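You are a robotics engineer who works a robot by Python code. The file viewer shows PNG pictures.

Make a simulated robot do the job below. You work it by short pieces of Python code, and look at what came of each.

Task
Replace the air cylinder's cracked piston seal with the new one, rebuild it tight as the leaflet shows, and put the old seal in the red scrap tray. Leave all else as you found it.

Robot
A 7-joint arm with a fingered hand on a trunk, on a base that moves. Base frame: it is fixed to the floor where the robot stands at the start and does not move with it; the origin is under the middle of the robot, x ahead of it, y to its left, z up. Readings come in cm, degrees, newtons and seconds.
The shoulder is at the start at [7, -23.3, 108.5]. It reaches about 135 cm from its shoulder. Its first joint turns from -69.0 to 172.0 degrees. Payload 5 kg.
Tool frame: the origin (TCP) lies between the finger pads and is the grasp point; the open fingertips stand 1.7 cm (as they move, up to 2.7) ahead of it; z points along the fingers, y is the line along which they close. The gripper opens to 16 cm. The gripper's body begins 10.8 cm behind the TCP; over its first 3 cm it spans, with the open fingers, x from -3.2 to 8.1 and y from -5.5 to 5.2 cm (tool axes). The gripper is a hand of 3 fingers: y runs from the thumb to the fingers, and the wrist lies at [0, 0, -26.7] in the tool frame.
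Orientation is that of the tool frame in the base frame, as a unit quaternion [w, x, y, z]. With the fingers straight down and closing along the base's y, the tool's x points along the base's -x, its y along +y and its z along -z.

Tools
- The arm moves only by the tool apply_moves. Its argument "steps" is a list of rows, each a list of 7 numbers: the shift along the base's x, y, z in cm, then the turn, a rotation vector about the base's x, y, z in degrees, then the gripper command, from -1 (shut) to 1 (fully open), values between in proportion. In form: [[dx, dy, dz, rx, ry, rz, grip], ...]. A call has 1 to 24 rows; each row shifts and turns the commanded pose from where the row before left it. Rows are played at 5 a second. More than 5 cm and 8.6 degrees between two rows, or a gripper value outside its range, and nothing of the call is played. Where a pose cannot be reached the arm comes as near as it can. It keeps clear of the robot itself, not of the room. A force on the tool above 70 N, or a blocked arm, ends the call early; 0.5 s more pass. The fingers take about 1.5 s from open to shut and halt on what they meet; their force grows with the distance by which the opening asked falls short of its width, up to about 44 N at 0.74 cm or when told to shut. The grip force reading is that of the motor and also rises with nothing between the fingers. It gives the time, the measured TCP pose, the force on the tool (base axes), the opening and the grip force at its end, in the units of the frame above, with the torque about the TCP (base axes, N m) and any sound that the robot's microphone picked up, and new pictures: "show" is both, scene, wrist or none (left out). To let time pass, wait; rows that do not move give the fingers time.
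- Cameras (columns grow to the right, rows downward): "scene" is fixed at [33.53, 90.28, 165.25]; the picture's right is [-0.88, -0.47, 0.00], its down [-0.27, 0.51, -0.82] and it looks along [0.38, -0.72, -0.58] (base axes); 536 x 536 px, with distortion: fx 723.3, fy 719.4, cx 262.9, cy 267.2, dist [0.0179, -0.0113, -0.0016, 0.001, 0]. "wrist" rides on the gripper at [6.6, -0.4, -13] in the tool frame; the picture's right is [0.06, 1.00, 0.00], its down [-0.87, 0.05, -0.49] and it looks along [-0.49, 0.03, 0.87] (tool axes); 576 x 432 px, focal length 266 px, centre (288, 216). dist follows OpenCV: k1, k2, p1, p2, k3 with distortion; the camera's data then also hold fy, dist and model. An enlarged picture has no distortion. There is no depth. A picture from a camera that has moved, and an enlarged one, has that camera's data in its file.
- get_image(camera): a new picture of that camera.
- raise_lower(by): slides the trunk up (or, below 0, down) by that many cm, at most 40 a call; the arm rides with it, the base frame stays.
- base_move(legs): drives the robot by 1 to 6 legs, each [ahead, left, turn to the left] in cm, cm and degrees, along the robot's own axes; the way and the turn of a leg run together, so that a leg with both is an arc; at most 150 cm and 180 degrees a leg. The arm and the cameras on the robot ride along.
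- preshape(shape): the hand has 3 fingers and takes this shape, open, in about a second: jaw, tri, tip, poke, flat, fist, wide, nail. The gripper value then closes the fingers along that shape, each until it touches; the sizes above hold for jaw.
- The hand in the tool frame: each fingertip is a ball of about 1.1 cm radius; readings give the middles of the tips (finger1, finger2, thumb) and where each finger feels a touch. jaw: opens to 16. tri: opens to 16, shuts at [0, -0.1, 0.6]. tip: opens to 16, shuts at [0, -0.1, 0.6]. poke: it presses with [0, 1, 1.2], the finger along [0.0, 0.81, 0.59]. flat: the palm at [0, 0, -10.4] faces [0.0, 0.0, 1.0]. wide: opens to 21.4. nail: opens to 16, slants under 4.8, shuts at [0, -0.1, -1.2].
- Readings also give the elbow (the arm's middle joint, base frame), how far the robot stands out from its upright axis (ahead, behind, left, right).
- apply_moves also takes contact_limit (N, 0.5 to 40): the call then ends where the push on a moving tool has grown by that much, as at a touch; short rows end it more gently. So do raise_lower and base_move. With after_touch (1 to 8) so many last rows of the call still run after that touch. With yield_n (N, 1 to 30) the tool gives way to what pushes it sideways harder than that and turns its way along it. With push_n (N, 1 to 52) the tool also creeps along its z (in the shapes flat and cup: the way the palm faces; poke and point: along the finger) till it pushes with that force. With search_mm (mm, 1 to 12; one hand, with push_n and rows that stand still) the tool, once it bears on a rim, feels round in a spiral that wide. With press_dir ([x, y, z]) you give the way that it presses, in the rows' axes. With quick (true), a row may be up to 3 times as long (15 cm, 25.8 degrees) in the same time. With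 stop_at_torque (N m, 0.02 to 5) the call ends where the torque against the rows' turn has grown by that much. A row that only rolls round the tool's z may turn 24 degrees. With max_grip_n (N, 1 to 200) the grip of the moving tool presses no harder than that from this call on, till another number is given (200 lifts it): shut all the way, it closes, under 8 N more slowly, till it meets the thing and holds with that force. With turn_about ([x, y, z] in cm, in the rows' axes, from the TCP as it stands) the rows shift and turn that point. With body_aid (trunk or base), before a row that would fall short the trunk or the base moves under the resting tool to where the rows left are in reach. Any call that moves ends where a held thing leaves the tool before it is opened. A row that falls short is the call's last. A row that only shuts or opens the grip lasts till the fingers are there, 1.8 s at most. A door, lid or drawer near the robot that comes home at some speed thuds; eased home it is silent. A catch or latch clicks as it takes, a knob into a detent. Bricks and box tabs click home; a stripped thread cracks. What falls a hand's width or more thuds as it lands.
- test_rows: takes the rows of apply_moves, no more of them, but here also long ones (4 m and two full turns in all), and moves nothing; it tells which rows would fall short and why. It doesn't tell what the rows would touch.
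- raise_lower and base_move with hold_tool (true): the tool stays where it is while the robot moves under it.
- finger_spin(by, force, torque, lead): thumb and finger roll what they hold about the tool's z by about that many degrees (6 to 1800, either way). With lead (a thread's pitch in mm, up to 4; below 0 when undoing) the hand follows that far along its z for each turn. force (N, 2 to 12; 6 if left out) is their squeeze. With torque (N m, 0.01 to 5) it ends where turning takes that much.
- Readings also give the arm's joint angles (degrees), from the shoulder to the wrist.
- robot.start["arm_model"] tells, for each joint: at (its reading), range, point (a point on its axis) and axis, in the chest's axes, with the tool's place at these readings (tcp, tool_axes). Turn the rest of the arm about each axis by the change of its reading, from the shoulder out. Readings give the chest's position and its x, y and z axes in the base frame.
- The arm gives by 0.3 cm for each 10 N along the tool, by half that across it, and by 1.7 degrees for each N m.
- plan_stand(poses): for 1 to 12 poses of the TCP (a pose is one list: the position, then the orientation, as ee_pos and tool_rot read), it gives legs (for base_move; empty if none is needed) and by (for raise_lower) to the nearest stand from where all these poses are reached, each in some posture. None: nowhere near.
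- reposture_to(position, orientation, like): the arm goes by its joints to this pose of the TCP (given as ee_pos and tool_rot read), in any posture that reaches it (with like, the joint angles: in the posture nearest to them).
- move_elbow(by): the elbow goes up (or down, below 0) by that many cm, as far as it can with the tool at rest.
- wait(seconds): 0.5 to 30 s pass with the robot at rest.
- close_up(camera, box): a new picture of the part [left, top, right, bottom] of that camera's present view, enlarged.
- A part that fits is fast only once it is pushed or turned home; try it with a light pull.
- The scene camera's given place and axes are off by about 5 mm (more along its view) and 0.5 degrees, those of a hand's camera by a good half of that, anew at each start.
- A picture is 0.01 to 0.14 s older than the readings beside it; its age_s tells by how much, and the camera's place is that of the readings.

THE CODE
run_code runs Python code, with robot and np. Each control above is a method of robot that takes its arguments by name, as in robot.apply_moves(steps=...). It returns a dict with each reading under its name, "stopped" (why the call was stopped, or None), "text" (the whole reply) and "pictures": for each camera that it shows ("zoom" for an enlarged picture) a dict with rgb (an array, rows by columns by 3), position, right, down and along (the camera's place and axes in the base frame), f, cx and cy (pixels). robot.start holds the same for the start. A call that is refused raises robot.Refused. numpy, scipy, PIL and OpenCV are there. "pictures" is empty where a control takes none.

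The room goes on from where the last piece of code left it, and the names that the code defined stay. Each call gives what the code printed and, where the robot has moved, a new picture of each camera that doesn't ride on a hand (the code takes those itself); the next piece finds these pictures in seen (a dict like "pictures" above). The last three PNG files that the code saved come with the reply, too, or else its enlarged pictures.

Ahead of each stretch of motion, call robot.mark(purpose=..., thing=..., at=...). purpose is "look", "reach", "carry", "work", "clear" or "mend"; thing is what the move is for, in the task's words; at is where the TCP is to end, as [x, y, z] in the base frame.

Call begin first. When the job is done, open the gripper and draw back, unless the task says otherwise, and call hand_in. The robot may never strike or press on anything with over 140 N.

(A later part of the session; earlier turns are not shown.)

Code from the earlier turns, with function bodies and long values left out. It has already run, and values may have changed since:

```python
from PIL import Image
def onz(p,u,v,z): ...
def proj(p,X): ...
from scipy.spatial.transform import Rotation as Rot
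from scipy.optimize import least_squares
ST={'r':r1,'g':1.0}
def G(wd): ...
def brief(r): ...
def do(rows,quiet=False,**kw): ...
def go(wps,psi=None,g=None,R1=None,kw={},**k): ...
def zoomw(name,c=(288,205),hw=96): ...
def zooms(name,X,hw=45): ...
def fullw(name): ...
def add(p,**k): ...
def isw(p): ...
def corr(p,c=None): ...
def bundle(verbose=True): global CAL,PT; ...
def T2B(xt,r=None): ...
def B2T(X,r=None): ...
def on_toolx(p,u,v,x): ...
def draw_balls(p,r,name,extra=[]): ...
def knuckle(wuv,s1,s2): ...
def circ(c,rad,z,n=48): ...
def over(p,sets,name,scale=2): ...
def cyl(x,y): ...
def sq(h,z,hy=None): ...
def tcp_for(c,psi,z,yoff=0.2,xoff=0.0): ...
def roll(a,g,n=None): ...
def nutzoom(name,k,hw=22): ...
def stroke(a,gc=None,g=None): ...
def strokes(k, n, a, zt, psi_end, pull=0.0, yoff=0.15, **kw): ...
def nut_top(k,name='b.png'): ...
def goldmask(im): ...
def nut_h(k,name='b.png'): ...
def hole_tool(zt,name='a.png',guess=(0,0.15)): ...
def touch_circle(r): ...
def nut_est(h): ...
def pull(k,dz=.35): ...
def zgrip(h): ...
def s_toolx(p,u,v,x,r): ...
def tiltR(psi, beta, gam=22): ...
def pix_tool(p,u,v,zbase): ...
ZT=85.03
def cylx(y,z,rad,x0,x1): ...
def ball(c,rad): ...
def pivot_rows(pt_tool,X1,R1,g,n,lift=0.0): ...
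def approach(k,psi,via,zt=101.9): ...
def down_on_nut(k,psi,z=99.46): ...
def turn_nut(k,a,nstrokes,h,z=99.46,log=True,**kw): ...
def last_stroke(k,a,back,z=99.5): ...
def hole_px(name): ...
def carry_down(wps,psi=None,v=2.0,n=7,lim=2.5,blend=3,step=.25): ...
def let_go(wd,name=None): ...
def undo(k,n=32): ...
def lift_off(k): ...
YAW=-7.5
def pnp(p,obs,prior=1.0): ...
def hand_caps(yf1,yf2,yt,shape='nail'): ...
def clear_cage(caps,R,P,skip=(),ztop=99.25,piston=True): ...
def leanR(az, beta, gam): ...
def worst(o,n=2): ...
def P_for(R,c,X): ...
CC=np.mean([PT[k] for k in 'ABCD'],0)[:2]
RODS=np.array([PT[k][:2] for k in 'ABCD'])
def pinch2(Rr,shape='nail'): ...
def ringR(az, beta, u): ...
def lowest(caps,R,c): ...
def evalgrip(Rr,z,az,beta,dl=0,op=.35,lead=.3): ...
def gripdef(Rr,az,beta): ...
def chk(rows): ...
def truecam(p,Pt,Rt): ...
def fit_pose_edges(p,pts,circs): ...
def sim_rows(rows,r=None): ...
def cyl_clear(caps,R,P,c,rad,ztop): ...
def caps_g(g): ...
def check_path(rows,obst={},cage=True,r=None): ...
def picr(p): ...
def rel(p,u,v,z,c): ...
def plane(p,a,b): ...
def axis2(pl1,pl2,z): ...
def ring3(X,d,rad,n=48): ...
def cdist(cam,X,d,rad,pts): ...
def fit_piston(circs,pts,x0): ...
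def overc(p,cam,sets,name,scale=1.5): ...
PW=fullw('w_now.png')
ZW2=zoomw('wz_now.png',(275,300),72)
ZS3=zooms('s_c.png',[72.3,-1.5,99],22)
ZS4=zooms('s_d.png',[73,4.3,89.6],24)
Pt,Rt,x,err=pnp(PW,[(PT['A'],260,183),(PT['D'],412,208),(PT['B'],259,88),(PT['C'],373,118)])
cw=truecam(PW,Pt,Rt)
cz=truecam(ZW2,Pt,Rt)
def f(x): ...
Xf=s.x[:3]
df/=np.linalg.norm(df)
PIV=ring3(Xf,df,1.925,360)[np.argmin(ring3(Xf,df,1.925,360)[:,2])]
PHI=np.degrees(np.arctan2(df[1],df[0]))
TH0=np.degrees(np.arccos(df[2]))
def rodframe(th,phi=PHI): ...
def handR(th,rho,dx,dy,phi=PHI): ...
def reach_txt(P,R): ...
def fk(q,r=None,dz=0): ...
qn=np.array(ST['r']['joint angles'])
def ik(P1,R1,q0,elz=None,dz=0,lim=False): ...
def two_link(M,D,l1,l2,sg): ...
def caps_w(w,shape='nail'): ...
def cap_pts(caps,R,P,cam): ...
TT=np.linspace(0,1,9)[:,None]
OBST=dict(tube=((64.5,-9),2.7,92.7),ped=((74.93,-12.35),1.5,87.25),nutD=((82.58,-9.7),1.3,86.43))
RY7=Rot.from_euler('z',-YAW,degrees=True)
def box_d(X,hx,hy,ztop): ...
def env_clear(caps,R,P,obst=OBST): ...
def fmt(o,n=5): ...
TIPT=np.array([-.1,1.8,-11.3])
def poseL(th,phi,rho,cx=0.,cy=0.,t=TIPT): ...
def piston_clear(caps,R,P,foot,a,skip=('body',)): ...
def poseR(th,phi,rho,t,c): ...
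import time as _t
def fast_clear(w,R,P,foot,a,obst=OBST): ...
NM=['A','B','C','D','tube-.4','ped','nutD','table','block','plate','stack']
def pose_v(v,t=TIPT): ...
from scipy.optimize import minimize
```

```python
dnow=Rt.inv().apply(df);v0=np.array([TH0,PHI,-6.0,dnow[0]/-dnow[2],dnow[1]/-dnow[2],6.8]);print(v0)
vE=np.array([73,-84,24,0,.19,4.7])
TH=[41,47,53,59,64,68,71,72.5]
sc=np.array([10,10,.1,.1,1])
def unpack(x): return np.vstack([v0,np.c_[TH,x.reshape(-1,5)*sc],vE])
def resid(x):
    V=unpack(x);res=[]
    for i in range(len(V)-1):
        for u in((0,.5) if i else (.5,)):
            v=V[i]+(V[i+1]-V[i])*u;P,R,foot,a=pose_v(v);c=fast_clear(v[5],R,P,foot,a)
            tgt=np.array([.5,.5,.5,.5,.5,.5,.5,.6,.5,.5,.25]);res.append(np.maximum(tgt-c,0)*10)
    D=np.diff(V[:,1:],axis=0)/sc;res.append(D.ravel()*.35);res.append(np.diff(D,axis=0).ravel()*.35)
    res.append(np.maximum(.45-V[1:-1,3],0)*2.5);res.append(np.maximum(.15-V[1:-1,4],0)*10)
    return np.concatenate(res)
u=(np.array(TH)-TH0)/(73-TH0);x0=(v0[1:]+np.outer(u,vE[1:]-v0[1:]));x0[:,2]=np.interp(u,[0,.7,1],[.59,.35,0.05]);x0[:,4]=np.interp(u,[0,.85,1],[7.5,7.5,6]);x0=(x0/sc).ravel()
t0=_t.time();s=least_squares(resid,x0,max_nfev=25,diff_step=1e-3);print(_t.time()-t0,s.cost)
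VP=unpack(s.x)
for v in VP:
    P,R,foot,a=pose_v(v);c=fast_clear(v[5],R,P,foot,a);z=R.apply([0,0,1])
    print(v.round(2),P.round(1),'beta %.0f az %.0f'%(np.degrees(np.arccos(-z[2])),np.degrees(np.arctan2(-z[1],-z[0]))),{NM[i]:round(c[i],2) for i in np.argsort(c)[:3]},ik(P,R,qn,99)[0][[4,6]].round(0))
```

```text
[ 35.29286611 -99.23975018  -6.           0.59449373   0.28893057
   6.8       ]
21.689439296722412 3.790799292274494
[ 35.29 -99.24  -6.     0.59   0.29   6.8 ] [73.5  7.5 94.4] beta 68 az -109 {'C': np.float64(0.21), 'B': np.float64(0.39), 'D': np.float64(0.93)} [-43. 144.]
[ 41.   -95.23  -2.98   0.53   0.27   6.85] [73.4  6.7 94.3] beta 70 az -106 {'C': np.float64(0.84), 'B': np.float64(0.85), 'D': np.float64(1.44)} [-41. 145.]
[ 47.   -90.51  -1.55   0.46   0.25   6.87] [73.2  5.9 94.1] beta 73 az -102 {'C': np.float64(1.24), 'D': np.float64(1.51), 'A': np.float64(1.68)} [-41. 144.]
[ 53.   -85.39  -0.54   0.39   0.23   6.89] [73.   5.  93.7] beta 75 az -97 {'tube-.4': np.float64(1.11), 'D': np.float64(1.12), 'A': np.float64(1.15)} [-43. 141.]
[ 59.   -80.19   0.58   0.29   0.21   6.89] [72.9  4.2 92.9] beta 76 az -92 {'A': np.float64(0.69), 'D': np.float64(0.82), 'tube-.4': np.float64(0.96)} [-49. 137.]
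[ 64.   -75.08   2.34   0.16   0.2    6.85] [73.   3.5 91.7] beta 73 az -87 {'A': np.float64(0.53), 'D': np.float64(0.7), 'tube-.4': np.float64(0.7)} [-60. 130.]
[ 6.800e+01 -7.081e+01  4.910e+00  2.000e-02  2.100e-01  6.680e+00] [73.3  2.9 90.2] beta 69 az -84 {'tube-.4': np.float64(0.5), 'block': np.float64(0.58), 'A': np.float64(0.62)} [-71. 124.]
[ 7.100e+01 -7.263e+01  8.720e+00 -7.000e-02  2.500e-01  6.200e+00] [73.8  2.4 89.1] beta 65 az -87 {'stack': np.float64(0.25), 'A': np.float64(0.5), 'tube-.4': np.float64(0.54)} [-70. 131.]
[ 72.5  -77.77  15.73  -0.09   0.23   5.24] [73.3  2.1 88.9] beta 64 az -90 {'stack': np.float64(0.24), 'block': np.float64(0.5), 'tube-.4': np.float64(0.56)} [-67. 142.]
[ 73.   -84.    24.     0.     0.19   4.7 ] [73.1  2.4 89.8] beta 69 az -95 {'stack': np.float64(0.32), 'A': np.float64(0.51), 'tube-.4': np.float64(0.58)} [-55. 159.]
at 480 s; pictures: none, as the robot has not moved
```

```python
def tip_t(v,t0=TIPT):
    s_=np.hypot(v[3],v[4]);s_=s_/np.sqrt(1+s_*s_);return t0+[0,0,-.55*(.551-s_)]
def rows_v(Vs,n_each,ws=None):
    seq=[Vs[0]]
    for i in range(len(Vs)-1):
        for k in range(1,n_each+1): seq.append(Vs[i]+(Vs[i+1]-Vs[i])*k/n_each)
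    Ps=[pose_v(v,tip_t(v))[:2] for v in seq];rows=[]
    for i in range(1,len(seq)):
        rows.append([*(Ps[i][0]-Ps[i-1][0]),*(Ps[i][1]*Ps[i-1][1].inv()).as_rotvec(degrees=True),G(seq[i][5] if ws is None else ws[i-1])])
    return rows
rows=rows_v(VP[:3],4,[4,5,5.8,6.5,6.85,6.85,6.85,6.85]);print(np.round(rows,2));print(chk(rows))
robot.mark(purpose='mend',thing='piston leaning on the palm',at=[73.2,5.9,94.1])
r=do(rows)
def look_p():
    global PW,ZW2,ZS3,ZS4
    PW=fullw('w_now.png');ZS3=zooms('s_c.png',[73,-1.5,93.5],55);ZS4=zooms('s_d.png',[73,3.3,89.6],24)
look_p()
```

```text
[[-0.02 -0.21 -0.01  0.82  0.43  0.26 -0.5 ]
 [-0.02 -0.21 -0.02  0.81  0.47  0.28 -0.38]
 [-0.02 -0.21 -0.02  0.79  0.52  0.3  -0.28]
 [-0.01 -0.21 -0.03  0.78  0.56  0.32 -0.19]
 [-0.07 -0.2  -0.04  0.81  0.4   0.88 -0.14]
 [-0.07 -0.2  -0.05  0.79  0.43  0.9  -0.14]
 [-0.06 -0.2  -0.05  0.78  0.46  0.92 -0.14]
 [-0.06 -0.2  -0.06  0.76  0.49  0.94 -0.14]]
True
time=481.7 ee_pos=[73.22, 5.97, 93.91] force=[-0.4, -0.6, -0.6] torque=[0.0, 0.0, -0.03] gripper_width=6.84 finger_force=0.2 fingertips=[[1.48, 4.52, 0.38], [-1.53, 4.55, 0.28], [-0.03, -4.62, 0.26]] yaw=-99.2 tilt= [11.6, 53.5] q= [-39.0, 77.0, 46.0, 120.0, -41.0, 43.0, 144.0] STOP= None {"joints allow a turn about the tool's z of": [30.0, -310.0]}
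at 482 s; pictures: scene, w_now.png, s_c.png, s_d.png
```

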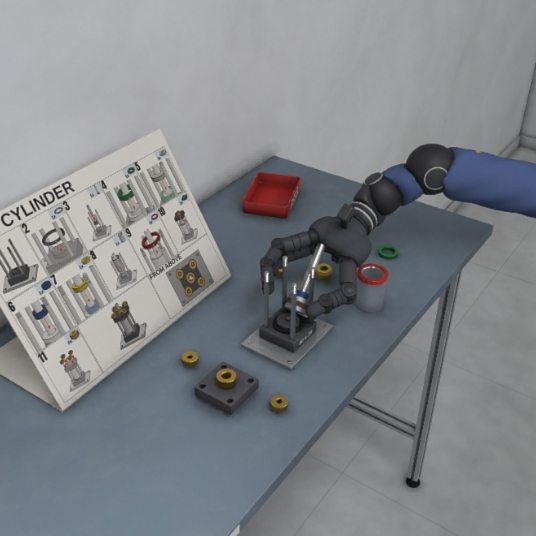

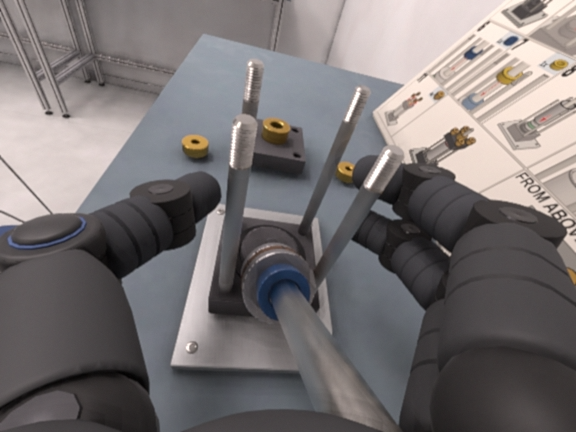

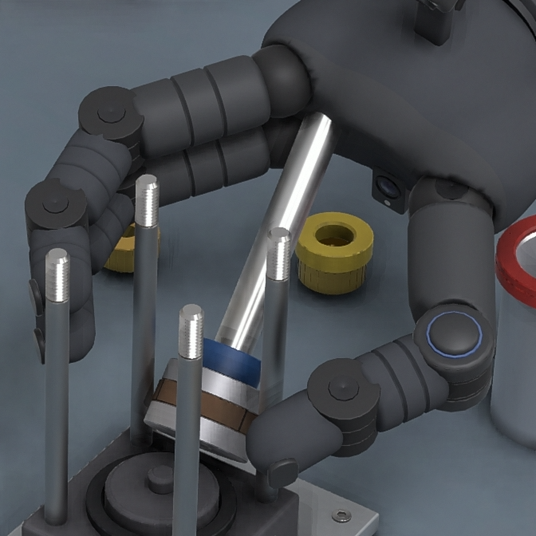

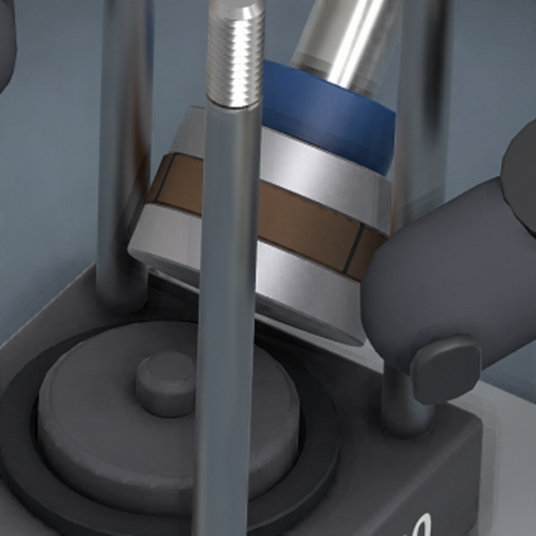

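```python
ZW2=zoomw('wz_now.png',(281,282),72)
def fit_p(studs,sc_bot,sc_08,sc_16,w_grey,w_blue,rodS,rodW,x0,show=True):
    global Pt,Rt,Xf,df,cw,cz
    Pt,Rt,x,err=pnp(PW,studs);print('hand',Pt.round(2),x,err)
    cw=truecam(PW,Pt,Rt);cz=truecam(ZW2,Pt,Rt);c3=corr(ZS3);c4=corr(ZS4)
    def f(x):
        X=x[:3];d=np.array([np.sin(x[3])*np.cos(x[4]),np.sin(x[3])*np.sin(x[4]),np.cos(x[3])])
        res=[cdist(c4,X+d*.03,d,1.9,sc_bot),cdist(c4,X+d*.8,d,1.94,sc_08),cdist(c4,X+d*1.6,d,1.94,sc_16),cdist(cz,X+d*2.37,d,1.925,w_grey),(proj(cz,X+d*3.4)[0]-w_blue)]
        for cam,pts,wt in((c3,rodS,2.),(cw,rodW,1.)):
            a,b=proj(cam,[X+d*4,X+d*10]);n=np.array([a[1]-b[1],b[0]-a[0]]);n/=np.linalg.norm(n);res.append([wt*n@(np.array(q)-a) for q in pts])
        return np.concatenate(res)
    s=least_squares(f,[*x0[:3],*np.radians(x0[3:])],x_scale=[.1,.1,.1,.01,.01],jac='3-point');x=s.x
    Xf=x[:3];df=np.array([np.sin(x[3])*np.cos(x[4]),np.sin(x[3])*np.sin(x[4]),np.cos(x[3])]);rg=ring3(Xf,df,1.925,360)
    print('foot',Xf.round(2),'th,phi',np.degrees(x[3:]).round(1),'corner',rg[rg[:,2].argmin()].round(2),'tip',(Xf+df*12.35).round(2),'tip in tool',Rt.inv().apply(Xf+df*12.35-Pt).round(2),'res',s.fun.round(1))
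    if show:
        sets=[ring3(Xf+df*h,df,rr) for h,rr in[(3.4,1.3),(2.4,1.925),(.8,1.925),(0,1.925),(12.35,.7)]]
        over(ZS4,sets,'o1.png',1.2);overc(ZW2,cz,sets,'o2.png',1.2);overc(PW,cw,sets+[ring3(Xf+df*h,df,.7) for h in(6,8,10)],'o3.png',1.6)
```

```text
at 482 s; pictures: wz_now.png
```

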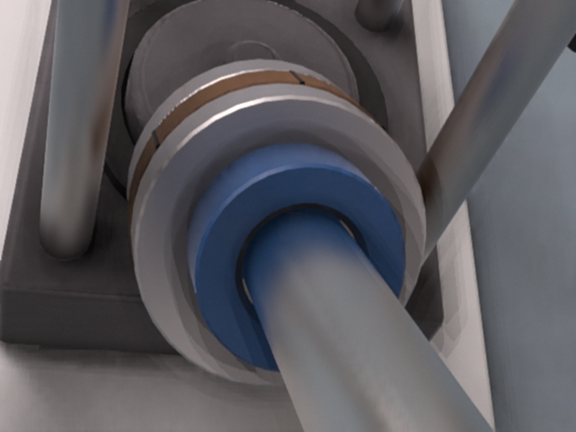

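```python
fit_p([(PT['A'],244,119),(PT['D'],393,150),(PT['B'],256,63),(PT['C'],363,90)],
 [(129,247),(170,258),(260,292),(320,320),(361,343)],[(145,203),(195,214),(265,241),(345,274)],[(166,153),(200,160),(265,184),(330,210),(375,231)],
 [(133,240),(160,165),(220,112),(290,98),(360,124),(410,180),(426,235),(150,315),(215,375)],[301,268],[(236,345),(318,125)],[(294,310),(351,410)],[73,4,89.2,47,-90])
```

```text
hand [73.26  6.01 93.93] [0.04 0.04 0.02 0.04 0.06 0.1 ] 1.1
foot [73.1   3.86 89.17] th,phi [ 45.6 -92.9] corner [73.03  2.51 87.79] tip [72.66 -4.95 97.81] tip in tool [  0.2    1.78 -11.5 ] res [ 5.7  2.5  1.8  1.   0.5  3.8  0.7  0.6  0.2  2.4  0.6  0.9  0.9  1.7
  2.   1.9  1.6  2.1  8.1  5.   1.5  0.8  1.1  0.3  2.6  2.3 -5.3 -0.9
  2.1]
at 482 s; pictures: o1.png, o2.png, o3.png
```

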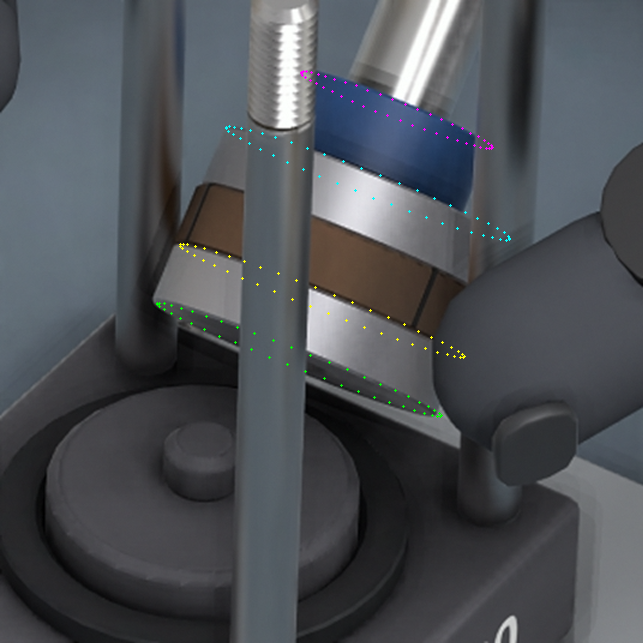

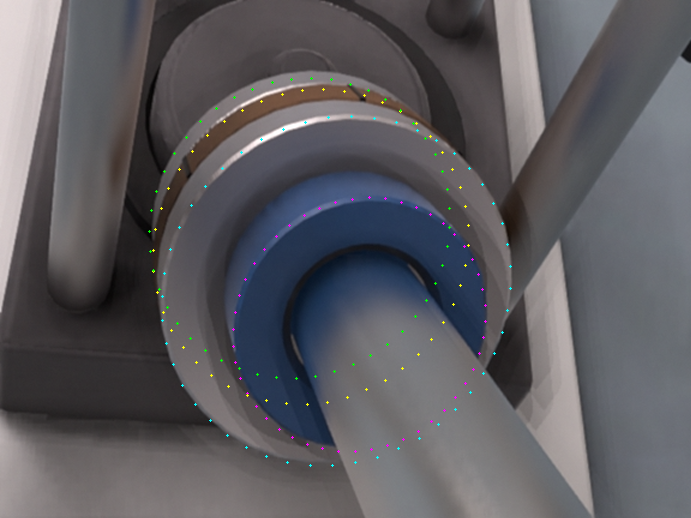

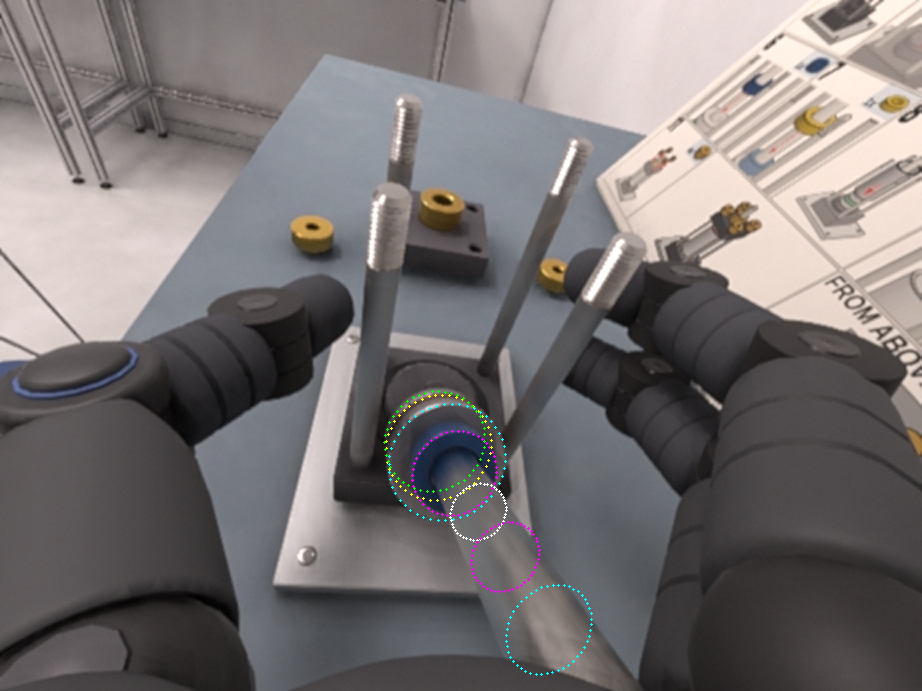

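```python
print('block edge',[onz(cz,u,v,87.8).round(2) for u,v in((5,290),(70,293),(135,297))],cyl(0,-3.5))
print('plate corners',[onz(cw,u,v,85.55).round(2) for u,v in((175,364),(213,209),(290,371))])
def set_state():
    global PIV,PHI0,TIP0,v0
    rg=ring3(Xf,df,1.925,360);PIV=rg[rg[:,2].argmin()];PHI0=np.degrees(np.arctan2(df[1],df[0]));th=np.degrees(np.arccos(df[2]))
    TIP0=Rt.inv().apply(Xf+df*12.35-Pt);d=Rt.inv().apply(df);foot,a,f,s=rodframe(th,PHI0)
    yb=Rt.apply([0,1,0]);v0=np.array([th,PHI0,np.degrees(np.arctan2(yb@f,yb@s)),d[0]/-d[2],d[1]/-d[2],ST['r']['gripper_width']]);print('v0',v0.round(2),'tip',TIP0.round(2))
def rodframe(th,phi):
    t,p=np.radians(th),np.radians(phi);o=np.array([np.cos(p),np.sin(p),0])
    a=o*np.sin(t)+np.array([0,0,np.cos(t)]);f=o*np.cos(t)-np.array([0,0,np.sin(t)]);s=np.cross(a,f)
    pm=np.radians((phi+PHI0)/2+90);piv=PIV+1.925*np.cos(t)*np.radians(phi-PHI0)*np.array([np.cos(pm),np.sin(pm),0])
    return piv-1.925*f,a,f,s
def handR(th,rho,dx,dy,phi):
    foot,a,f,s=rodframe(th,phi);d=np.array([dx,dy,-1.]);d/=np.linalg.norm(d)
    yt=np.array([0,1.,0]);yt=yt-d*(yt@d);yt/=np.linalg.norm(yt);yb=np.cos(np.radians(rho))*s+np.sin(np.radians(rho))*f
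    return Rot.from_matrix(np.stack([a,yb,np.cross(a,yb)],1)@np.stack([d,yt,np.cross(d,yt)],1).T)
def sn(v): s_=np.hypot(v[3],v[4]);return s_/np.sqrt(1+s_*s_)
def tip_t(v): return TIP0+[0,0,-.55*(sn(v0)-sn(v))]
def pose_v(v,t=None):
    th,phi,rho,dx,dy,w=v;R=handR(th,rho,dx,dy,phi);foot,a,f,s=rodframe(th,phi);return foot+a*12.35-R.apply(tip_t(v) if t is None else t),R,foot,a
def stack_rods(foot,a):
    X=np.concatenate([ring3(foot+a*h,a,1.93,36) for h in(0,.8,1.6,2.4)]);return min(np.linalg.norm(X[:,:2]-RODS[i],axis=1).min()-.4 for i in(0,3))
set_state();print(stack_rods(Xf,df))
for th in (66,70,74,78):
    def cost(x):
        v=[th,x[0]*10,x[1]*10,-TIP0[0]*0+.02,.17,0];P,R,foot,a=pose_v(v)
        c=np.concatenate([fast_clear(w,R,P,foot,a)[:-1] for w in(3.3,4.0,4.7)]+[[stack_rods(foot,a)+.4]])
        return np.log(np.exp(-c*15).sum())/15
    s=minimize(cost,[-8.4,2.2],method='Nelder-Mead',options=dict(xatol=.02,fatol=.005));x=s.x
    P,R,foot,a=pose_v([th,x[0]*10,x[1]*10,.02,.17,0]);c=np.min([fast_clear(w,R,P,foot,a) for w in(3.3,4,4.7)],0)
    print(th,(x*10).round(1),dict(zip(NM,c.round(2).tolist())),round(stack_rods(foot,a),2),ik(P,R,qn,99)[0][[4,6]].round(0))
```

```text
block edge [array([69.54,  3.07, 87.8 ]), array([70.47,  2.98, 87.8 ]), array([71.43,  2.87, 87.8 ])] [72.88044771  2.68666806]
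plate corners [array([67.75,  0.42, 85.55]), array([69.45, 12.55, 85.55]), array([74.37, -0.63, 85.55])]
v0 [ 45.56 -92.86  -2.64   0.49   0.22   6.84] tip [  0.2    1.78 -11.5 ]
0.16662823249667702
66 [-80.   28.7] {'A': 0.08, 'B': 5.25, 'C': 4.86, 'D': 0.02, 'tube-.4': 2.34, 'ped': 4.07, 'nutD': 3.71, 'table': 0.99, 'block': 0.58, 'plate': 0.74, 'stack': -0.25} 0.14 [-68. 156.]
70 [-82.3  27.5] {'A': 0.26, 'B': 5.42, 'C': 5.16, 'D': 0.2, 'tube-.4': 1.39, 'ped': 3.22, 'nutD': 3.47, 'table': 0.76, 'block': 0.65, 'plate': 0.49, 'stack': -0.25} 0.21 [-61. 159.]
74 [-83.2  24.3] {'A': 0.54, 'B': 5.68, 'C': 5.37, 'D': 0.33, 'tube-.4': 0.55, 'ped': 2.49, 'nutD': 3.32, 'table': 0.7, 'block': 0.64, 'plate': 0.46, 'stack': -0.25} 0.19 [-54. 159.]
78 [-80.6  22. ] {'A': 0.9, 'B': 6.06, 'C': 5.42, 'D': 0.36, 'tube-.4': 0.47, 'ped': 1.87, 'nutD': 3.11, 'table': 0.59, 'block': 0.49, 'plate': 0.43, 'stack': -0.25} 0.21 [-52. 156.]
at 482 s; pictures: none, as the robot has not moved
```

```python
def plan(TH,vE,x0=None,nfev=25):
    def unpack(x): return np.vstack([v0,np.c_[TH,x.reshape(-1,5)*sc],vE])
    def resid(x):
        V=unpack(x);res=[]
        for i in range(len(V)-1):
            for u in((0,.5) if i else (.5,)):
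                v=V[i]+(V[i+1]-V[i])*u;P,R,foot,a=pose_v(v);c=fast_clear(v[5],R,P,foot,a)
                tgt=np.array([.45,.5,.5,.45,.4,.5,.5,.6,.45,.45,.25]);res.append(np.maximum(tgt-c,0)*10);res.append([max(.1-stack_rods(foot,a),0)*10])
        D=np.diff(V[:,1:],axis=0)/sc;res.append(D.ravel()*.35);res.append(np.diff(D,axis=0).ravel()*.35);res.append(D[:,0]*1.)
        res.append(np.maximum(.45-V[1:-1,3],0)*3);res.append(np.maximum(.12-V[1:-1,4],0)*10)
        return np.concatenate(res)
    if x0 is None:
        u=(np.array(TH)-v0[0])/(vE[0]-v0[0]);x0=v0[1:]+np.outer(u,vE[1:]-v0[1:]);x0[:,4]=np.interp(u,[0,.85,1],[6.9,6.9,5.5])
    s=least_squares(resid,(x0/sc).ravel(),max_nfev=nfev,diff_step=1e-3);V=unpack(s.x)
    for v in V:
        P,R,foot,a=pose_v(v);c=fast_clear(v[5],R,P,foot,a);z=R.apply([0,0,1])
        print(np.array2string(v,precision=2,suppress_small=True),P.round(1),'beta %.0f az %.0f'%(np.degrees(np.arccos(-z[2])),np.degrees(np.arctan2(-z[1],-z[0]))),{NM[i]:round(float(c[i]),2) for i in np.argsort(c)[:3]},round(stack_rods(foot,a),2),ik(P,R,qn,99)[0][[4,6]].round(0))
    return V
VP=plan([52,58,63,67,70,72.5],np.array([74,-83,24,.02,.17,4.7]))
```

```text
[ 45.56 -92.86  -2.64   0.49   0.22   6.84] [73.3  6.  93.9] beta 73 az -102 {'C': 1.2, 'B': 1.62, 'D': 1.63} 0.17 [-41. 144.]
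[ 52.   -89.47   1.72   0.45   0.2    7.2 ] [73.4  5.2 93.9] beta 77 az -100 {'tube-.4': 0.97, 'A': 1.28, 'D': 1.57} 0.16 [-38. 148.]
[ 58.   -86.02   5.19   0.4    0.17   7.5 ] [73.4  4.5 93.6] beta 79 az -97 {'tube-.4': 0.53, 'A': 0.94, 'D': 1.44} 0.15 [-37. 150.]
[ 63.   -82.45   6.88   0.31   0.15   7.63] [73.2  3.9 92.9] beta 80 az -92 {'tube-.4': 0.59, 'A': 0.76, 'D': 1.19} 0.14 [-41. 148.]
[ 67.   -78.8    6.65   0.17   0.14   7.42] [73.1  3.3 91.5] beta 76 az -88 {'tube-.4': 0.6, 'A': 0.76, 'D': 0.82} 0.13 [-54. 138.]
[ 70.   -75.73   6.88  -0.01   0.18   6.64] [73.5  2.6 89.5] beta 69 az -87 {'tube-.4': 0.4, 'A': 0.44, 'block': 0.45} 0.13 [-66. 131.]
[ 72.5  -78.47  12.21  -0.08   0.22   5.3 ] [73.8  2.2 88.7] beta 66 az -91 {'stack': 0.25, 'tube-.4': 0.44, 'A': 0.45} 0.25 [-63. 140.]
[ 74.   -83.    24.     0.02   0.17   4.7 ] [73.3  2.5 89.7] beta 71 az -93 {'stack': 0.44, 'A': 0.56, 'tube-.4': 0.58} 0.19 [-54. 158.]
at 482 s; pictures: none, as the robot has not moved
```

```python
rows=np.array(rows_v(VP[:3],4));rows[:2,:3]+=Rt.apply([0,0,.03])
r=do(rows)
look_p();ZW2=zoomw('wz_now.png',(285,265),72)
```

```text
time=483.8 ee_pos=[73.31, 4.35, 93.57] force=[0.0, -0.2, -0.9] torque=[0.01, -0.03, 0.04] gripper_width=7.25 finger_force=0.0 fingertips=[[1.56, 4.78, 0.52], [-1.54, 4.68, 0.63], [-0.02, -4.96, 0.52]] yaw=-96.7 tilt= [6.7, 55.9] q= [-37.0, 78.0, 40.0, 115.0, -36.0, 53.0, 150.0] STOP= None {"joints allow a turn about the tool's z of": [20.0, -320.0]}
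at 484 s; pictures: scene, s_c.png, s_d.png, wz_now.png
```

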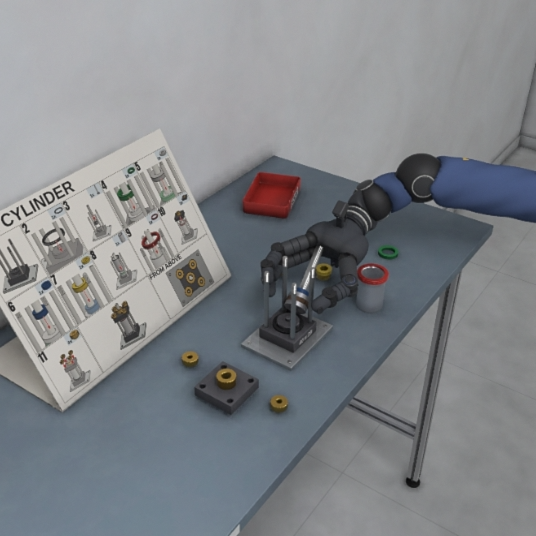

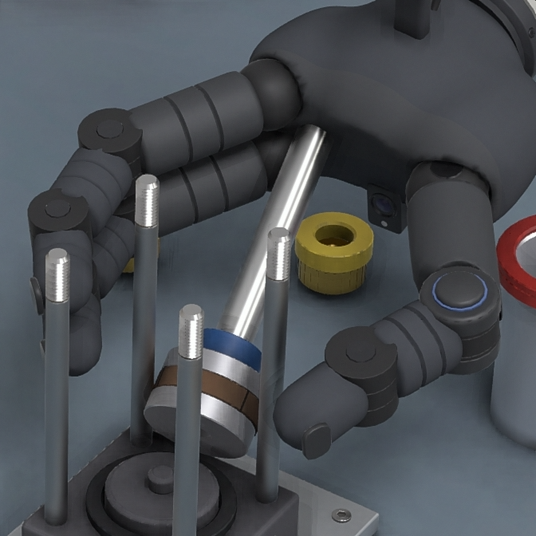

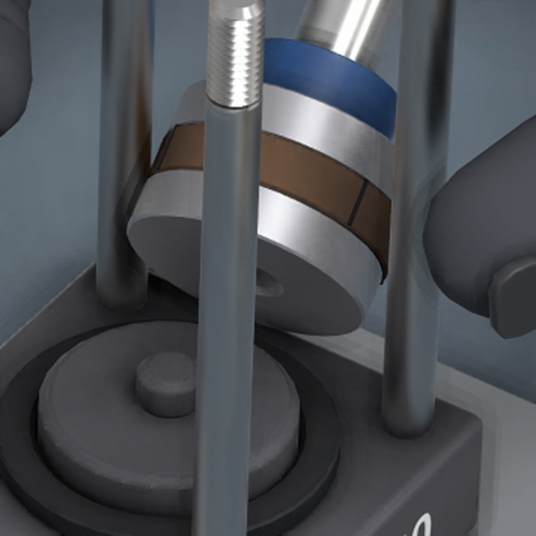

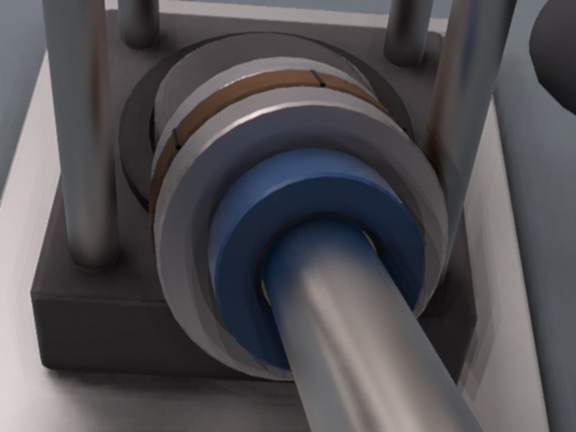

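View w_now.png

```text
The path w_now.png is not an absolute path, it should start with `/`. Maybe you meant /w_now.png?
```

```python
Image.fromarray(PW['rgb']).save('w_now.png')
import os;print(os.getcwd())
for k in 'ABCD': print(k,proj(corr(PW),PT[k]).round(0))
```

```text
/workdir/runs/start0
A [[223.  83.]]
B [[244.  57.]]
C [[343.  66.]]
D [[363.  96.]]
at 484 s; pictures: w_now.png
```

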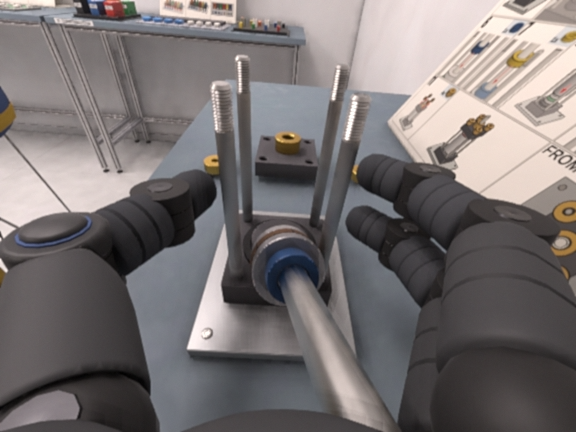

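```python
fit_p([(PT['A'],221,83),(PT['D'],362,96),(PT['B'],242,57),(PT['C'],342,66)],
 [(128,235),(150,215),(195,221),(265,244),(320,275),(360,318),(330,334),(280,328),(170,281)],[(155,172),(195,168),(265,187),(348,225),(380,262)],[(176,126),(200,122),(265,137),(330,161),(375,189)],
 [(157,240),(180,170),(240,117),(310,102),(380,126),(430,180),(447,240),(175,315),(240,374)],[319,276],[(236,328),(314,133)],[(299,290),(355,400)],[73.2,3.6,89.4,58,-86])
set_state()
```

```text
hand [73.37  4.37 93.57] [ 0.06  0.02  0.    0.01  0.04 -0.04] 0.4
foot [73.19  3.71 89.42] th,phi [ 59.4 -87.4] corner [73.22  2.73 87.77] tip [73.67 -6.91 95.71] tip in tool [  0.     1.65 -11.37] res [ 4.1  3.9  0.5  2.3  4.8  6.4  1.8  0.4  2.1  4.3  3.9  1.3  3.6  2.1
  3.2  2.8  1.6  0.   0.4  2.1  3.4  2.1  1.8  8.9  8.7  2.5  0.5  2.2
  4.3 -0.1 -5.4 -6.1 -0.2 -1.9]
v0 [ 59.41 -87.38   4.12   0.37   0.16   7.25] tip [  0.     1.65 -11.37]
at 484 s; pictures: o1.png, o2.png, o3.png
```

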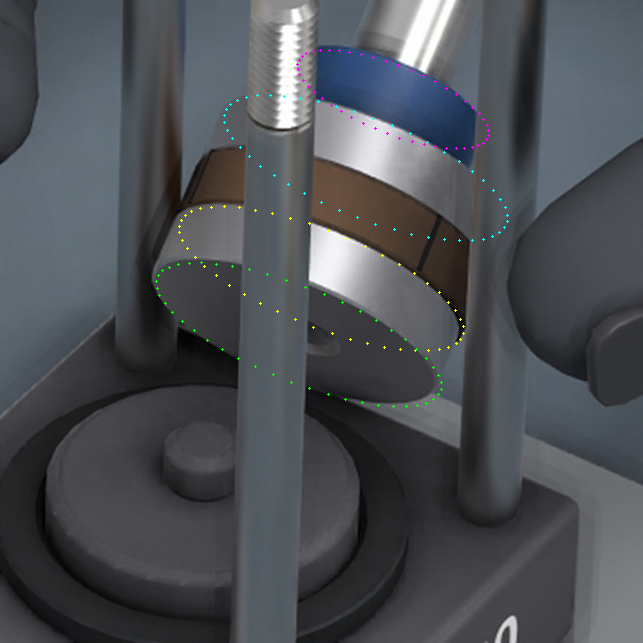

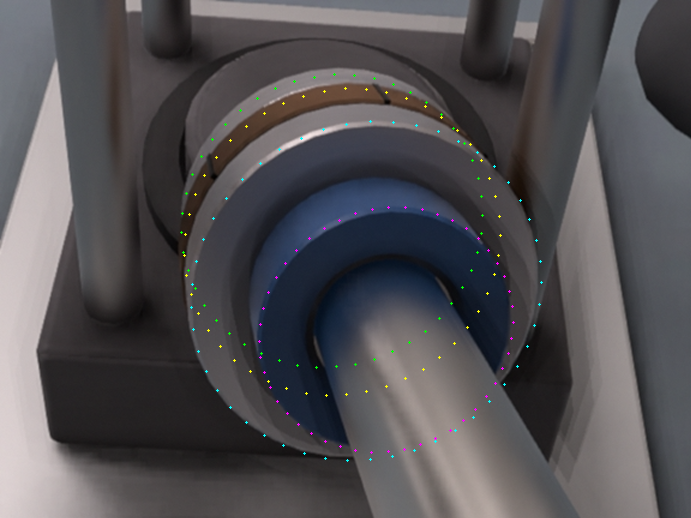

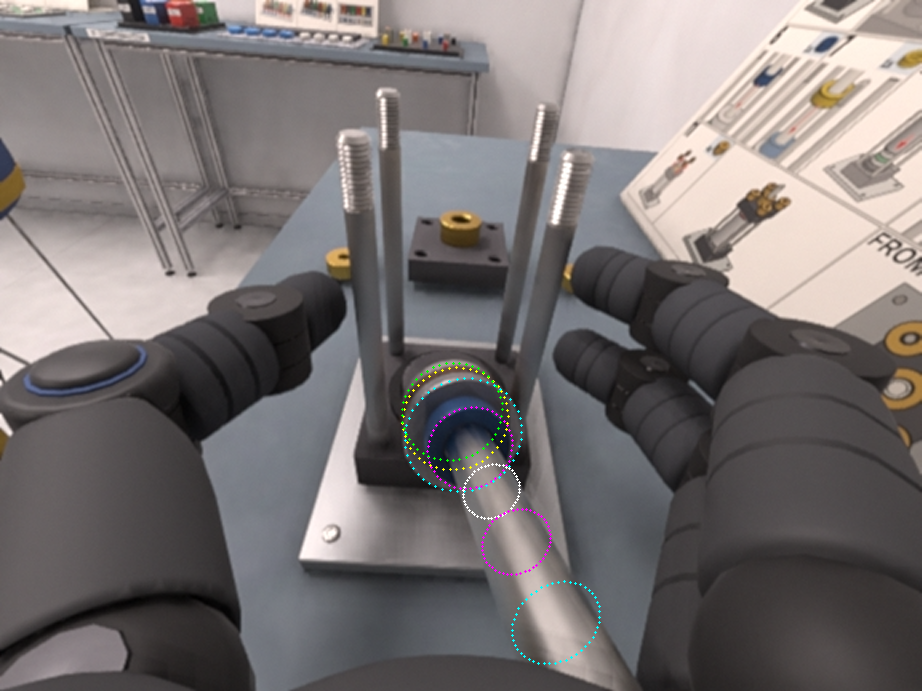

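```python
for th in (70,73,76,79):
    def cost(x):
        v=[th,x[0]*10,x[1]*10,0.0,.16,0];P,R,foot,a=pose_v(v)
        c=np.concatenate([fast_clear(w,R,P,foot,a)[:-1] for w in(3.3,4.0,4.7)]+[[stack_rods(foot,a)+.4]])
        return np.log(np.exp(-c*15).sum())/15
    s=minimize(cost,[-8.4,2.2],method='Nelder-Mead',options=dict(xatol=.02,fatol=.005));x=s.x
    P,R,foot,a=pose_v([th,x[0]*10,x[1]*10,0.0,.16,0]);c=np.min([fast_clear(w,R,P,foot,a) for w in(3.3,4,4.7)],0)
    print(th,(x*10).round(1),dict(zip(NM,c.round(2).tolist())),round(stack_rods(foot,a),2),ik(P,R,qn,99)[0][[4,6]].round(0))
    print('   ',fmt(env_clear(caps_w(4.7),R,P)),'|',fmt(env_clear(caps_w(3.3),R,P)))
```

```text
70 [-81.6  27.8] {'A': 0.27, 'B': 5.43, 'C': 5.05, 'D': 0.21, 'tube-.4': 1.92, 'ped': 3.48, 'nutD': 3.45, 'table': 0.79, 'block': 0.59, 'plate': 0.59, 'stack': -0.23} 0.04 [-64. 157.]
    A:td=0.27 block:f2n=0.59 plate:f2K=0.66 D:f1n=0.74 table:f2K=0.79 | D:f1n=0.21 A:td=0.41 plate:f2K=0.59 block:f2n=0.63 table:f2K=1.05
73 [-84.1  24.7] {'A': 0.41, 'B': 5.58, 'C': 5.29, 'D': 0.35, 'tube-.4': 0.93, 'ped': 2.85, 'nutD': 3.33, 'table': 0.78, 'block': 0.65, 'plate': 0.56, 'stack': -0.23} 0.11 [-57. 159.]
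    A:td=0.41 block:f2n=0.65 plate:f2K=0.67 table:f2K=0.78 D:f1n=0.85 | D:f1n=0.35 A:td=0.54 plate:f2K=0.56 block:f2n=0.68 table:f2K=1.02
76 [-83.5  22.7] {'A': 0.67, 'B': 5.81, 'C': 5.39, 'D': 0.41, 'tube-.4': 0.62, 'ped': 2.34, 'nutD': 3.2, 'table': 0.71, 'block': 0.59, 'plate': 0.54, 'stack': -0.23} 0.09 [-53. 157.]
    block:f2n=0.59 A:td=0.67 table:f2K=0.71 plate:f2K=0.72 D:f1n=0.89 | D:f1n=0.41 plate:f2K=0.54 block:f2n=0.64 A:td=0.77 table:f2K=0.94
79 [-81.6  21.5] {'A': 0.96, 'B': 6.08, 'C': 5.44, 'D': 0.46, 'tube-.4': 0.52, 'ped': 1.82, 'nutD': 2.99, 'table': 0.58, 'block': 0.49, 'plate': 0.49, 'stack': -0.23} 0.08 [-51. 156.]
    block:f2n=0.49 table:f2K=0.58 plate:f2d=0.74 D:f1n=0.90 tube:tp=0.92 | D:f1n=0.46 plate:f2K=0.49 block:f2n=0.57 table:f2K=0.81 tube:tp=0.98
at 484 s; pictures: none, as the robot has not moved
```

```python
def plan(TH,vE,x0=None,nfev=30,phimax=-82):
    def unpack(x): return np.vstack([v0,np.c_[TH,x.reshape(-1,5)*sc],vE])
    def resid(x):
        V=unpack(x);res=[]
        for i in range(len(V)-1):
            for u in((0,.5) if i else (.5,)):
                v=V[i]+(V[i+1]-V[i])*u;P,R,foot,a=pose_v(v);c=fast_clear(v[5],R,P,foot,a)
                tgt=np.array([.45,.5,.5,.45,.35,.5,.5,.55,.4,.4,.25]);res.append(np.maximum(tgt-c,0)*10)
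        D=np.diff(V[:,1:],axis=0)/sc;res.append(D.ravel()*.35);res.append(np.diff(D,axis=0).ravel()*.35);res.append(np.maximum(V[1:-1,1]-phimax,0)*1.)
        res.append(np.maximum(.4-V[1:-1,3],0)*3);res.append(np.maximum(.1-V[1:-1,4],0)*10)
        return np.concatenate(res)
    if x0 is None:
        u=(np.array(TH)-v0[0])/(vE[0]-v0[0]);x0=v0[1:]+np.outer(u,vE[1:]-v0[1:]);x0[:,4]=np.interp(u,[0,.8,1],[7.2,6.9,5.3])
    s=least_squares(resid,(x0/sc).ravel(),max_nfev=nfev,diff_step=1e-3);V=unpack(s.x)
    for v in V:
        P,R,foot,a=pose_v(v);c=fast_clear(v[5],R,P,foot,a);z=R.apply([0,0,1])
        print(np.array2string(v,precision=2,suppress_small=True),P.round(1),'beta %.0f az %.0f'%(np.degrees(np.arccos(-z[2])),np.degrees(np.arctan2(-z[1],-z[0]))),{NM[i]:round(float(c[i]),2) for i in np.argsort(c)[:3]},round(stack_rods(foot,a),2),ik(P,R,qn,99)[0][[4,6]].round(0))
    return V
VP=plan([63,67,70,72,73.5],np.array([74.5,-83.5,23,.0,.16,4.7]))
```

```text
[ 59.41 -87.38   4.12   0.37   0.16   7.25] [73.4  4.4 93.6] beta 79 az -97 {'tube-.4': 0.47, 'A': 0.77, 'D': 1.27} 0.05 [-37. 150.]
[ 63.   -85.43   6.41   0.33   0.14   7.51] [73.3  4.  93.3] beta 80 az -95 {'tube-.4': 0.39, 'A': 0.65, 'D': 1.23} 0.04 [-37. 151.]
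[ 67.   -84.09   8.21   0.25   0.13   7.71] [73.3  3.5 92.5] beta 80 az -93 {'tube-.4': 0.35, 'A': 0.61, 'D': 1.15} 0.05 [-40. 150.]
[ 70.   -83.71   9.36   0.11   0.13   7.69] [73.2  3.1 91. ] beta 75 az -92 {'tube-.4': 0.36, 'A': 0.62, 'block': 0.91} 0.09 [-49. 146.]
[ 72.   -81.73  11.12  -0.07   0.16   7.09] [73.3  2.3 89.1] beta 67 az -90 {'tube-.4': 0.33, 'block': 0.38, 'plate': 0.39} 0.08 [-63. 141.]
[ 73.5  -81.94  15.32  -0.1    0.18   5.1 ] [73.4  2.1 88.7] beta 65 az -91 {'plate': 0.46, 'tube-.4': 0.46, 'stack': 0.56} 0.12 [-64. 145.]
[ 74.5  -83.5   23.     0.     0.16   4.7 ] [73.4  2.5 89.8] beta 71 az -92 {'stack': 0.46, 'A': 0.57, 'block': 0.6} 0.1 [-55. 157.]
at 484 s; pictures: none, as the robot has not moved
```

```python
for v in ([74.5,-83.5,23,0,.16],[74.5,-83,17,0,.16],[74.5,-83,17,.05,.16],[76,-82.5,18,0.03,.16],[73,-83,14,0.02,.15]):
    P,R,foot,a=pose_v(v+[0]);print(v)
    for w in (7.2,6.6,6.1,5.6,5.1,4.7,3.3):
        print('   ',w,fmt(env_clear(caps_w(w),R,P),5))
```

```text
[74.5, -83.5, 23, 0, 0.16]
    7.2 A:td=-0.10 block:f2d=0.00 plate:f2d=0.19 table:f2K=0.38 D:f2d=0.77
    6.6 A:td=-0.22 block:f2d=-0.10 plate:f2d=0.39 table:f2K=0.48 D:f2d=0.75
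    6.1 A:td=-0.16 block:f2n=-0.06 plate:f2d=0.54 table:f2K=0.56 D:f2n=0.74
    5.6 A:tn=-0.06 block:f2n=-0.06 table:f2K=0.64 plate:f2d=0.68 D:f2n=0.77
    5.1 A:tn=0.13 block:f2n=0.29 table:f2K=0.73 plate:f2d=0.79 D:f2n=0.90
    4.7 A:td=0.57 block:f2n=0.60 plate:f2K=0.77 table:f2K=0.80 D:f1n=0.85
    3.3 D:f1n=0.36 plate:f2K=0.61 block:f2n=0.65 A:td=0.68 table:f2K=1.03
[74.5, -83, 17, 0, 0.16]
    7.2 A:td=0.08 block:f2d=0.28 plate:f2d=0.60 table:f2K=0.93 tube:tp=0.94
    6.6 A:td=-0.02 block:f2d=0.06 plate:f2d=0.78 D:f2d=0.86 tube:tp=0.91
    6.1 block:f2d=0.04 A:td=0.04 D:f2n=0.89 tube:tp=0.89 plate:f2d=0.94
    5.6 block:f2n=-0.01 A:tn=0.03 D:f2n=0.83 tube:tp=0.90 plate:f2d=1.09
    5.1 block:f2n=0.19 A:tn=0.23 D:f1n=0.85 tube:tp=0.91 plate:f2d=1.21
    4.7 block:f2n=0.54 A:tn=0.68 D:f1n=0.77 tube:tp=0.93 table:f2K=1.28
    3.3 D:f1n=0.22 block:f2n=0.60 A:td=0.78 tube:body=0.94 plate:f2K=1.13
[74.5, -83, 17, 0.05, 0.16]
    7.2 A:td=-0.10 block:f2d=0.40 tube:body=0.86 D:f2d=0.98 plate:f2d=1.15
    6.6 A:td=-0.23 block:f2d=0.14 D:f2d=0.85 tube:body=0.86 plate:f2d=1.30
    6.1 A:td=-0.16 block:f2d=0.02 D:f2d=0.83 tube:body=0.86 plate:f2d=1.44
    5.6 A:tn=-0.06 block:f2n=0.06 D:f2n=0.78 tube:body=0.86 table:f2K=1.56
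    5.1 A:tn=0.13 block:f2n=0.13 D:f2n=0.79 tube:body=0.86 table:f2K=1.63
    4.7 block:f2n=0.46 A:td=0.57 D:f1n=0.82 tube:body=0.86 table:f2K=1.68
    3.3 D:f1n=0.27 block:f2n=0.52 A:td=0.67 tube:body=0.86 plate:f2K=1.54
[76, -82.5, 18, 0.03, 0.16]
    7.2 A:td=-0.03 block:f2d=0.31 plate:f2d=0.83 D:f2d=0.91 tube:tp=0.92
    6.6 A:td=-0.12 block:f2d=0.06 D:f2d=0.81 tube:tp=0.90 plate:f2d=0.99
    6.1 A:td=-0.03 block:f2d=-0.02 D:f2d=0.82 tube:tp=0.88 plate:f2d=1.13
    5.6 A:tn=-0.06 block:f2n=-0.04 D:f2n=0.76 tube:tp=0.88 table:f2K=1.20
    5.1 block:f2n=0.13 A:tn=0.26 D:f2n=0.80 tube:tp=0.90 table:f2K=1.27
    4.7 block:f2n=0.47 A:td=0.72 D:f1n=0.85 tube:tp=0.92 table:f2K=1.33
    3.3 D:f1n=0.33 block:f2n=0.54 A:td=0.81 tube:body=0.95 plate:f2K=1.21
[73, -83, 14, 0.02, 0.15]
    7.2 A:td=0.20 block:f2d=0.32 tube:tp=0.86 D:f2d=0.91 plate:f2d=1.08
    6.6 A:td=0.06 block:f2d=0.07 D:f2d=0.79 tube:tp=0.83 plate:f2d=1.23
    6.1 block:f2d=-0.04 A:td=0.09 D:f2d=0.79 tube:tp=0.82 plate:f2d=1.39
    5.6 block:f2n=-0.01 A:tn=0.14 D:f2n=0.75 tube:tp=0.82 plate:f2d=1.54
    5.1 block:f2n=0.14 A:tn=0.18 D:f1d=0.71 tube:tp=0.83 plate:f2d=1.67
    4.7 block:f2n=0.49 A:tn=0.58 D:f1n=0.59 tube:tp=0.86 plate:f2d=1.76
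    3.3 D:f1n=-0.00 block:f2n=0.55 A:td=0.70 tube:tp=0.90 plate:f2K=1.61
at 484 s; pictures: none, as the robot has not moved
```

```python
for th in (73,75,77):
  for dxm in (0.0,.08,.16):
    def cost(x):
        v=[th,min(x[0]*10,-82),x[1]*10,dxm,x[2]*.1,0];P,R,foot,a=pose_v(v)
        c=np.concatenate([fast_clear(w,R,P,foot,a)+[0,0,0,0,0,0,0,0,0,0,.15] for w in(7.2,6.6,6.1,5.6,5.1,4.8)])
        return np.log(np.exp(-c*15).sum())/15+max(x[0]+8.2,0)
    s=minimize(cost,[-8.3,1.5,1.9],method='Nelder-Mead',options=dict(xatol=.02,fatol=.005));x=s.x
    P,R,foot,a=pose_v([th,min(x[0]*10,-82),x[1]*10,dxm,x[2]*.1,0]);c=np.min([fast_clear(w,R,P,foot,a) for w in(7.2,6.6,6.1,5.6,5.1,4.8)],0)
    print(th,dxm,(x*[10,10,.1]).round(2),{NM[i]:round(float(c[i]),2) for i in np.argsort(c)[:5]})
```

```text
73 0.0 [-82.06  10.82   0.16] {'block': 0.12, 'A': 0.14, 'tube-.4': 0.21, 'stack': 0.5, 'D': 0.62}
73 0.08 [-82.    11.27   0.13] {'block': 0.22, 'tube-.4': 0.24, 'A': 0.24, 'stack': 0.29, 'D': 0.36}
73 0.16 [-82.05  11.07   0.12] {'stack': 0.09, 'A': 0.21, 'D': 0.21, 'tube-.4': 0.28, 'block': 0.95}
75 0.0 [-82.03  12.99   0.16] {'A': 0.1, 'block': 0.11, 'tube-.4': 0.18, 'stack': 0.47, 'D': 0.74}
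75 0.08 [-82.    13.03   0.14] {'block': 0.14, 'A': 0.15, 'tube-.4': 0.19, 'stack': 0.36, 'D': 0.51}
75 0.16 [-82.04  13.87   0.11] {'stack': 0.04, 'A': 0.19, 'D': 0.22, 'tube-.4': 0.28, 'block': 0.75}
77 0.0 [-82.01  14.86   0.17] {'A': 0.06, 'block': 0.1, 'tube-.4': 0.14, 'stack': 0.43, 'plate': 0.72}
77 0.08 [-82.    14.58   0.14] {'block': 0.07, 'A': 0.08, 'tube-.4': 0.12, 'stack': 0.41, 'D': 0.59}
77 0.16 [-81.99  16.22   0.11] {'stack': 0.01, 'A': 0.17, 'D': 0.25, 'tube-.4': 0.25, 'block': 0.57}
at 484 s; pictures: none, as the robot has not moved
```

```python
VP=np.array([v0,[63,-85.4,6.4,.33,.14,7.4],[67,-83.8,8.4,.25,.13,7.4],[70,-82.8,9.8,.17,.13,7.3],[73,-82,11.3,.08,.13,7.2]])
for i in range(len(VP)-1):
    for u in(.5,1):
        v=VP[i]+(VP[i+1]-VP[i])*u;P,R,foot,a=pose_v(v);c=fast_clear(v[5],R,P,foot,a);print(v.round(2),{NM[j]:round(float(c[j]),2) for j in np.argsort(c)[:4]})
rows=np.array(rows_v(VP[:3],3))
r=do(rows)
look_p();ZW2=zoomw('wz_now.png',(288,240),72);Image.fromarray(PW['rgb']).save('w_now.png')
for k in 'ABCD': print(k,proj(corr(PW),PT[k]).round(0))
```

```text
[ 61.21 -86.39   5.26   0.35   0.15   7.32] {'tube-.4': 0.41, 'A': 0.68, 'D': 1.23, 'stack': 2.38}
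[ 63.   -85.4    6.4    0.33   0.14   7.4 ] {'tube-.4': 0.39, 'A': 0.6, 'D': 1.19, 'stack': 2.26}
[ 65.   -84.6    7.4    0.29   0.14   7.4 ] {'tube-.4': 0.37, 'A': 0.49, 'D': 1.12, 'stack': 2.06}
[ 67.   -83.8    8.4    0.25   0.13   7.4 ] {'tube-.4': 0.4, 'A': 0.43, 'D': 1.04, 'stack': 1.88}
[ 68.5  -83.3    9.1    0.21   0.13   7.35] {'A': 0.36, 'tube-.4': 0.43, 'D': 0.97, 'block': 1.71}
[ 70.   -82.8    9.8    0.17   0.13   7.3 ] {'A': 0.33, 'tube-.4': 0.48, 'D': 0.91, 'block': 1.28}
[ 71.5  -82.4   10.55   0.12   0.13   7.25] {'A': 0.34, 'tube-.4': 0.46, 'block': 0.82, 'D': 0.83}
[ 7.30e+01 -8.20e+01  1.13e+01  8.00e-02  1.30e-01  7.20e+00] {'tube-.4': 0.32, 'A': 0.39, 'block': 0.41, 'D': 0.75}
time=485.4 ee_pos=[73.24, 3.67, 92.53] force=[0.2, -0.1, -0.4] torque=[0.01, 0.0, -0.01] gripper_width=7.31 finger_force=0.1 fingertips=[[1.56, 4.78, 0.52], [-1.48, 4.78, 0.67], [-0.02, -4.96, 0.52]] yaw=-93.6 tilt= [2.8, 56.4] q= [-37.0, 81.0, 37.0, 112.0, -35.0, 58.0, 153.0] STOP= None {'touch': [None, [-1.27, 2.53, -11.1], None], "joints allow a turn about the tool's z of": [20.0, -330.0]}
A [[203.  58.]]
B [[234.  41.]]
C [[333.  40.]]
D [[342.  58.]]
at 485 s; pictures: scene, s_d.png, wz_now.png, w_now.png
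```

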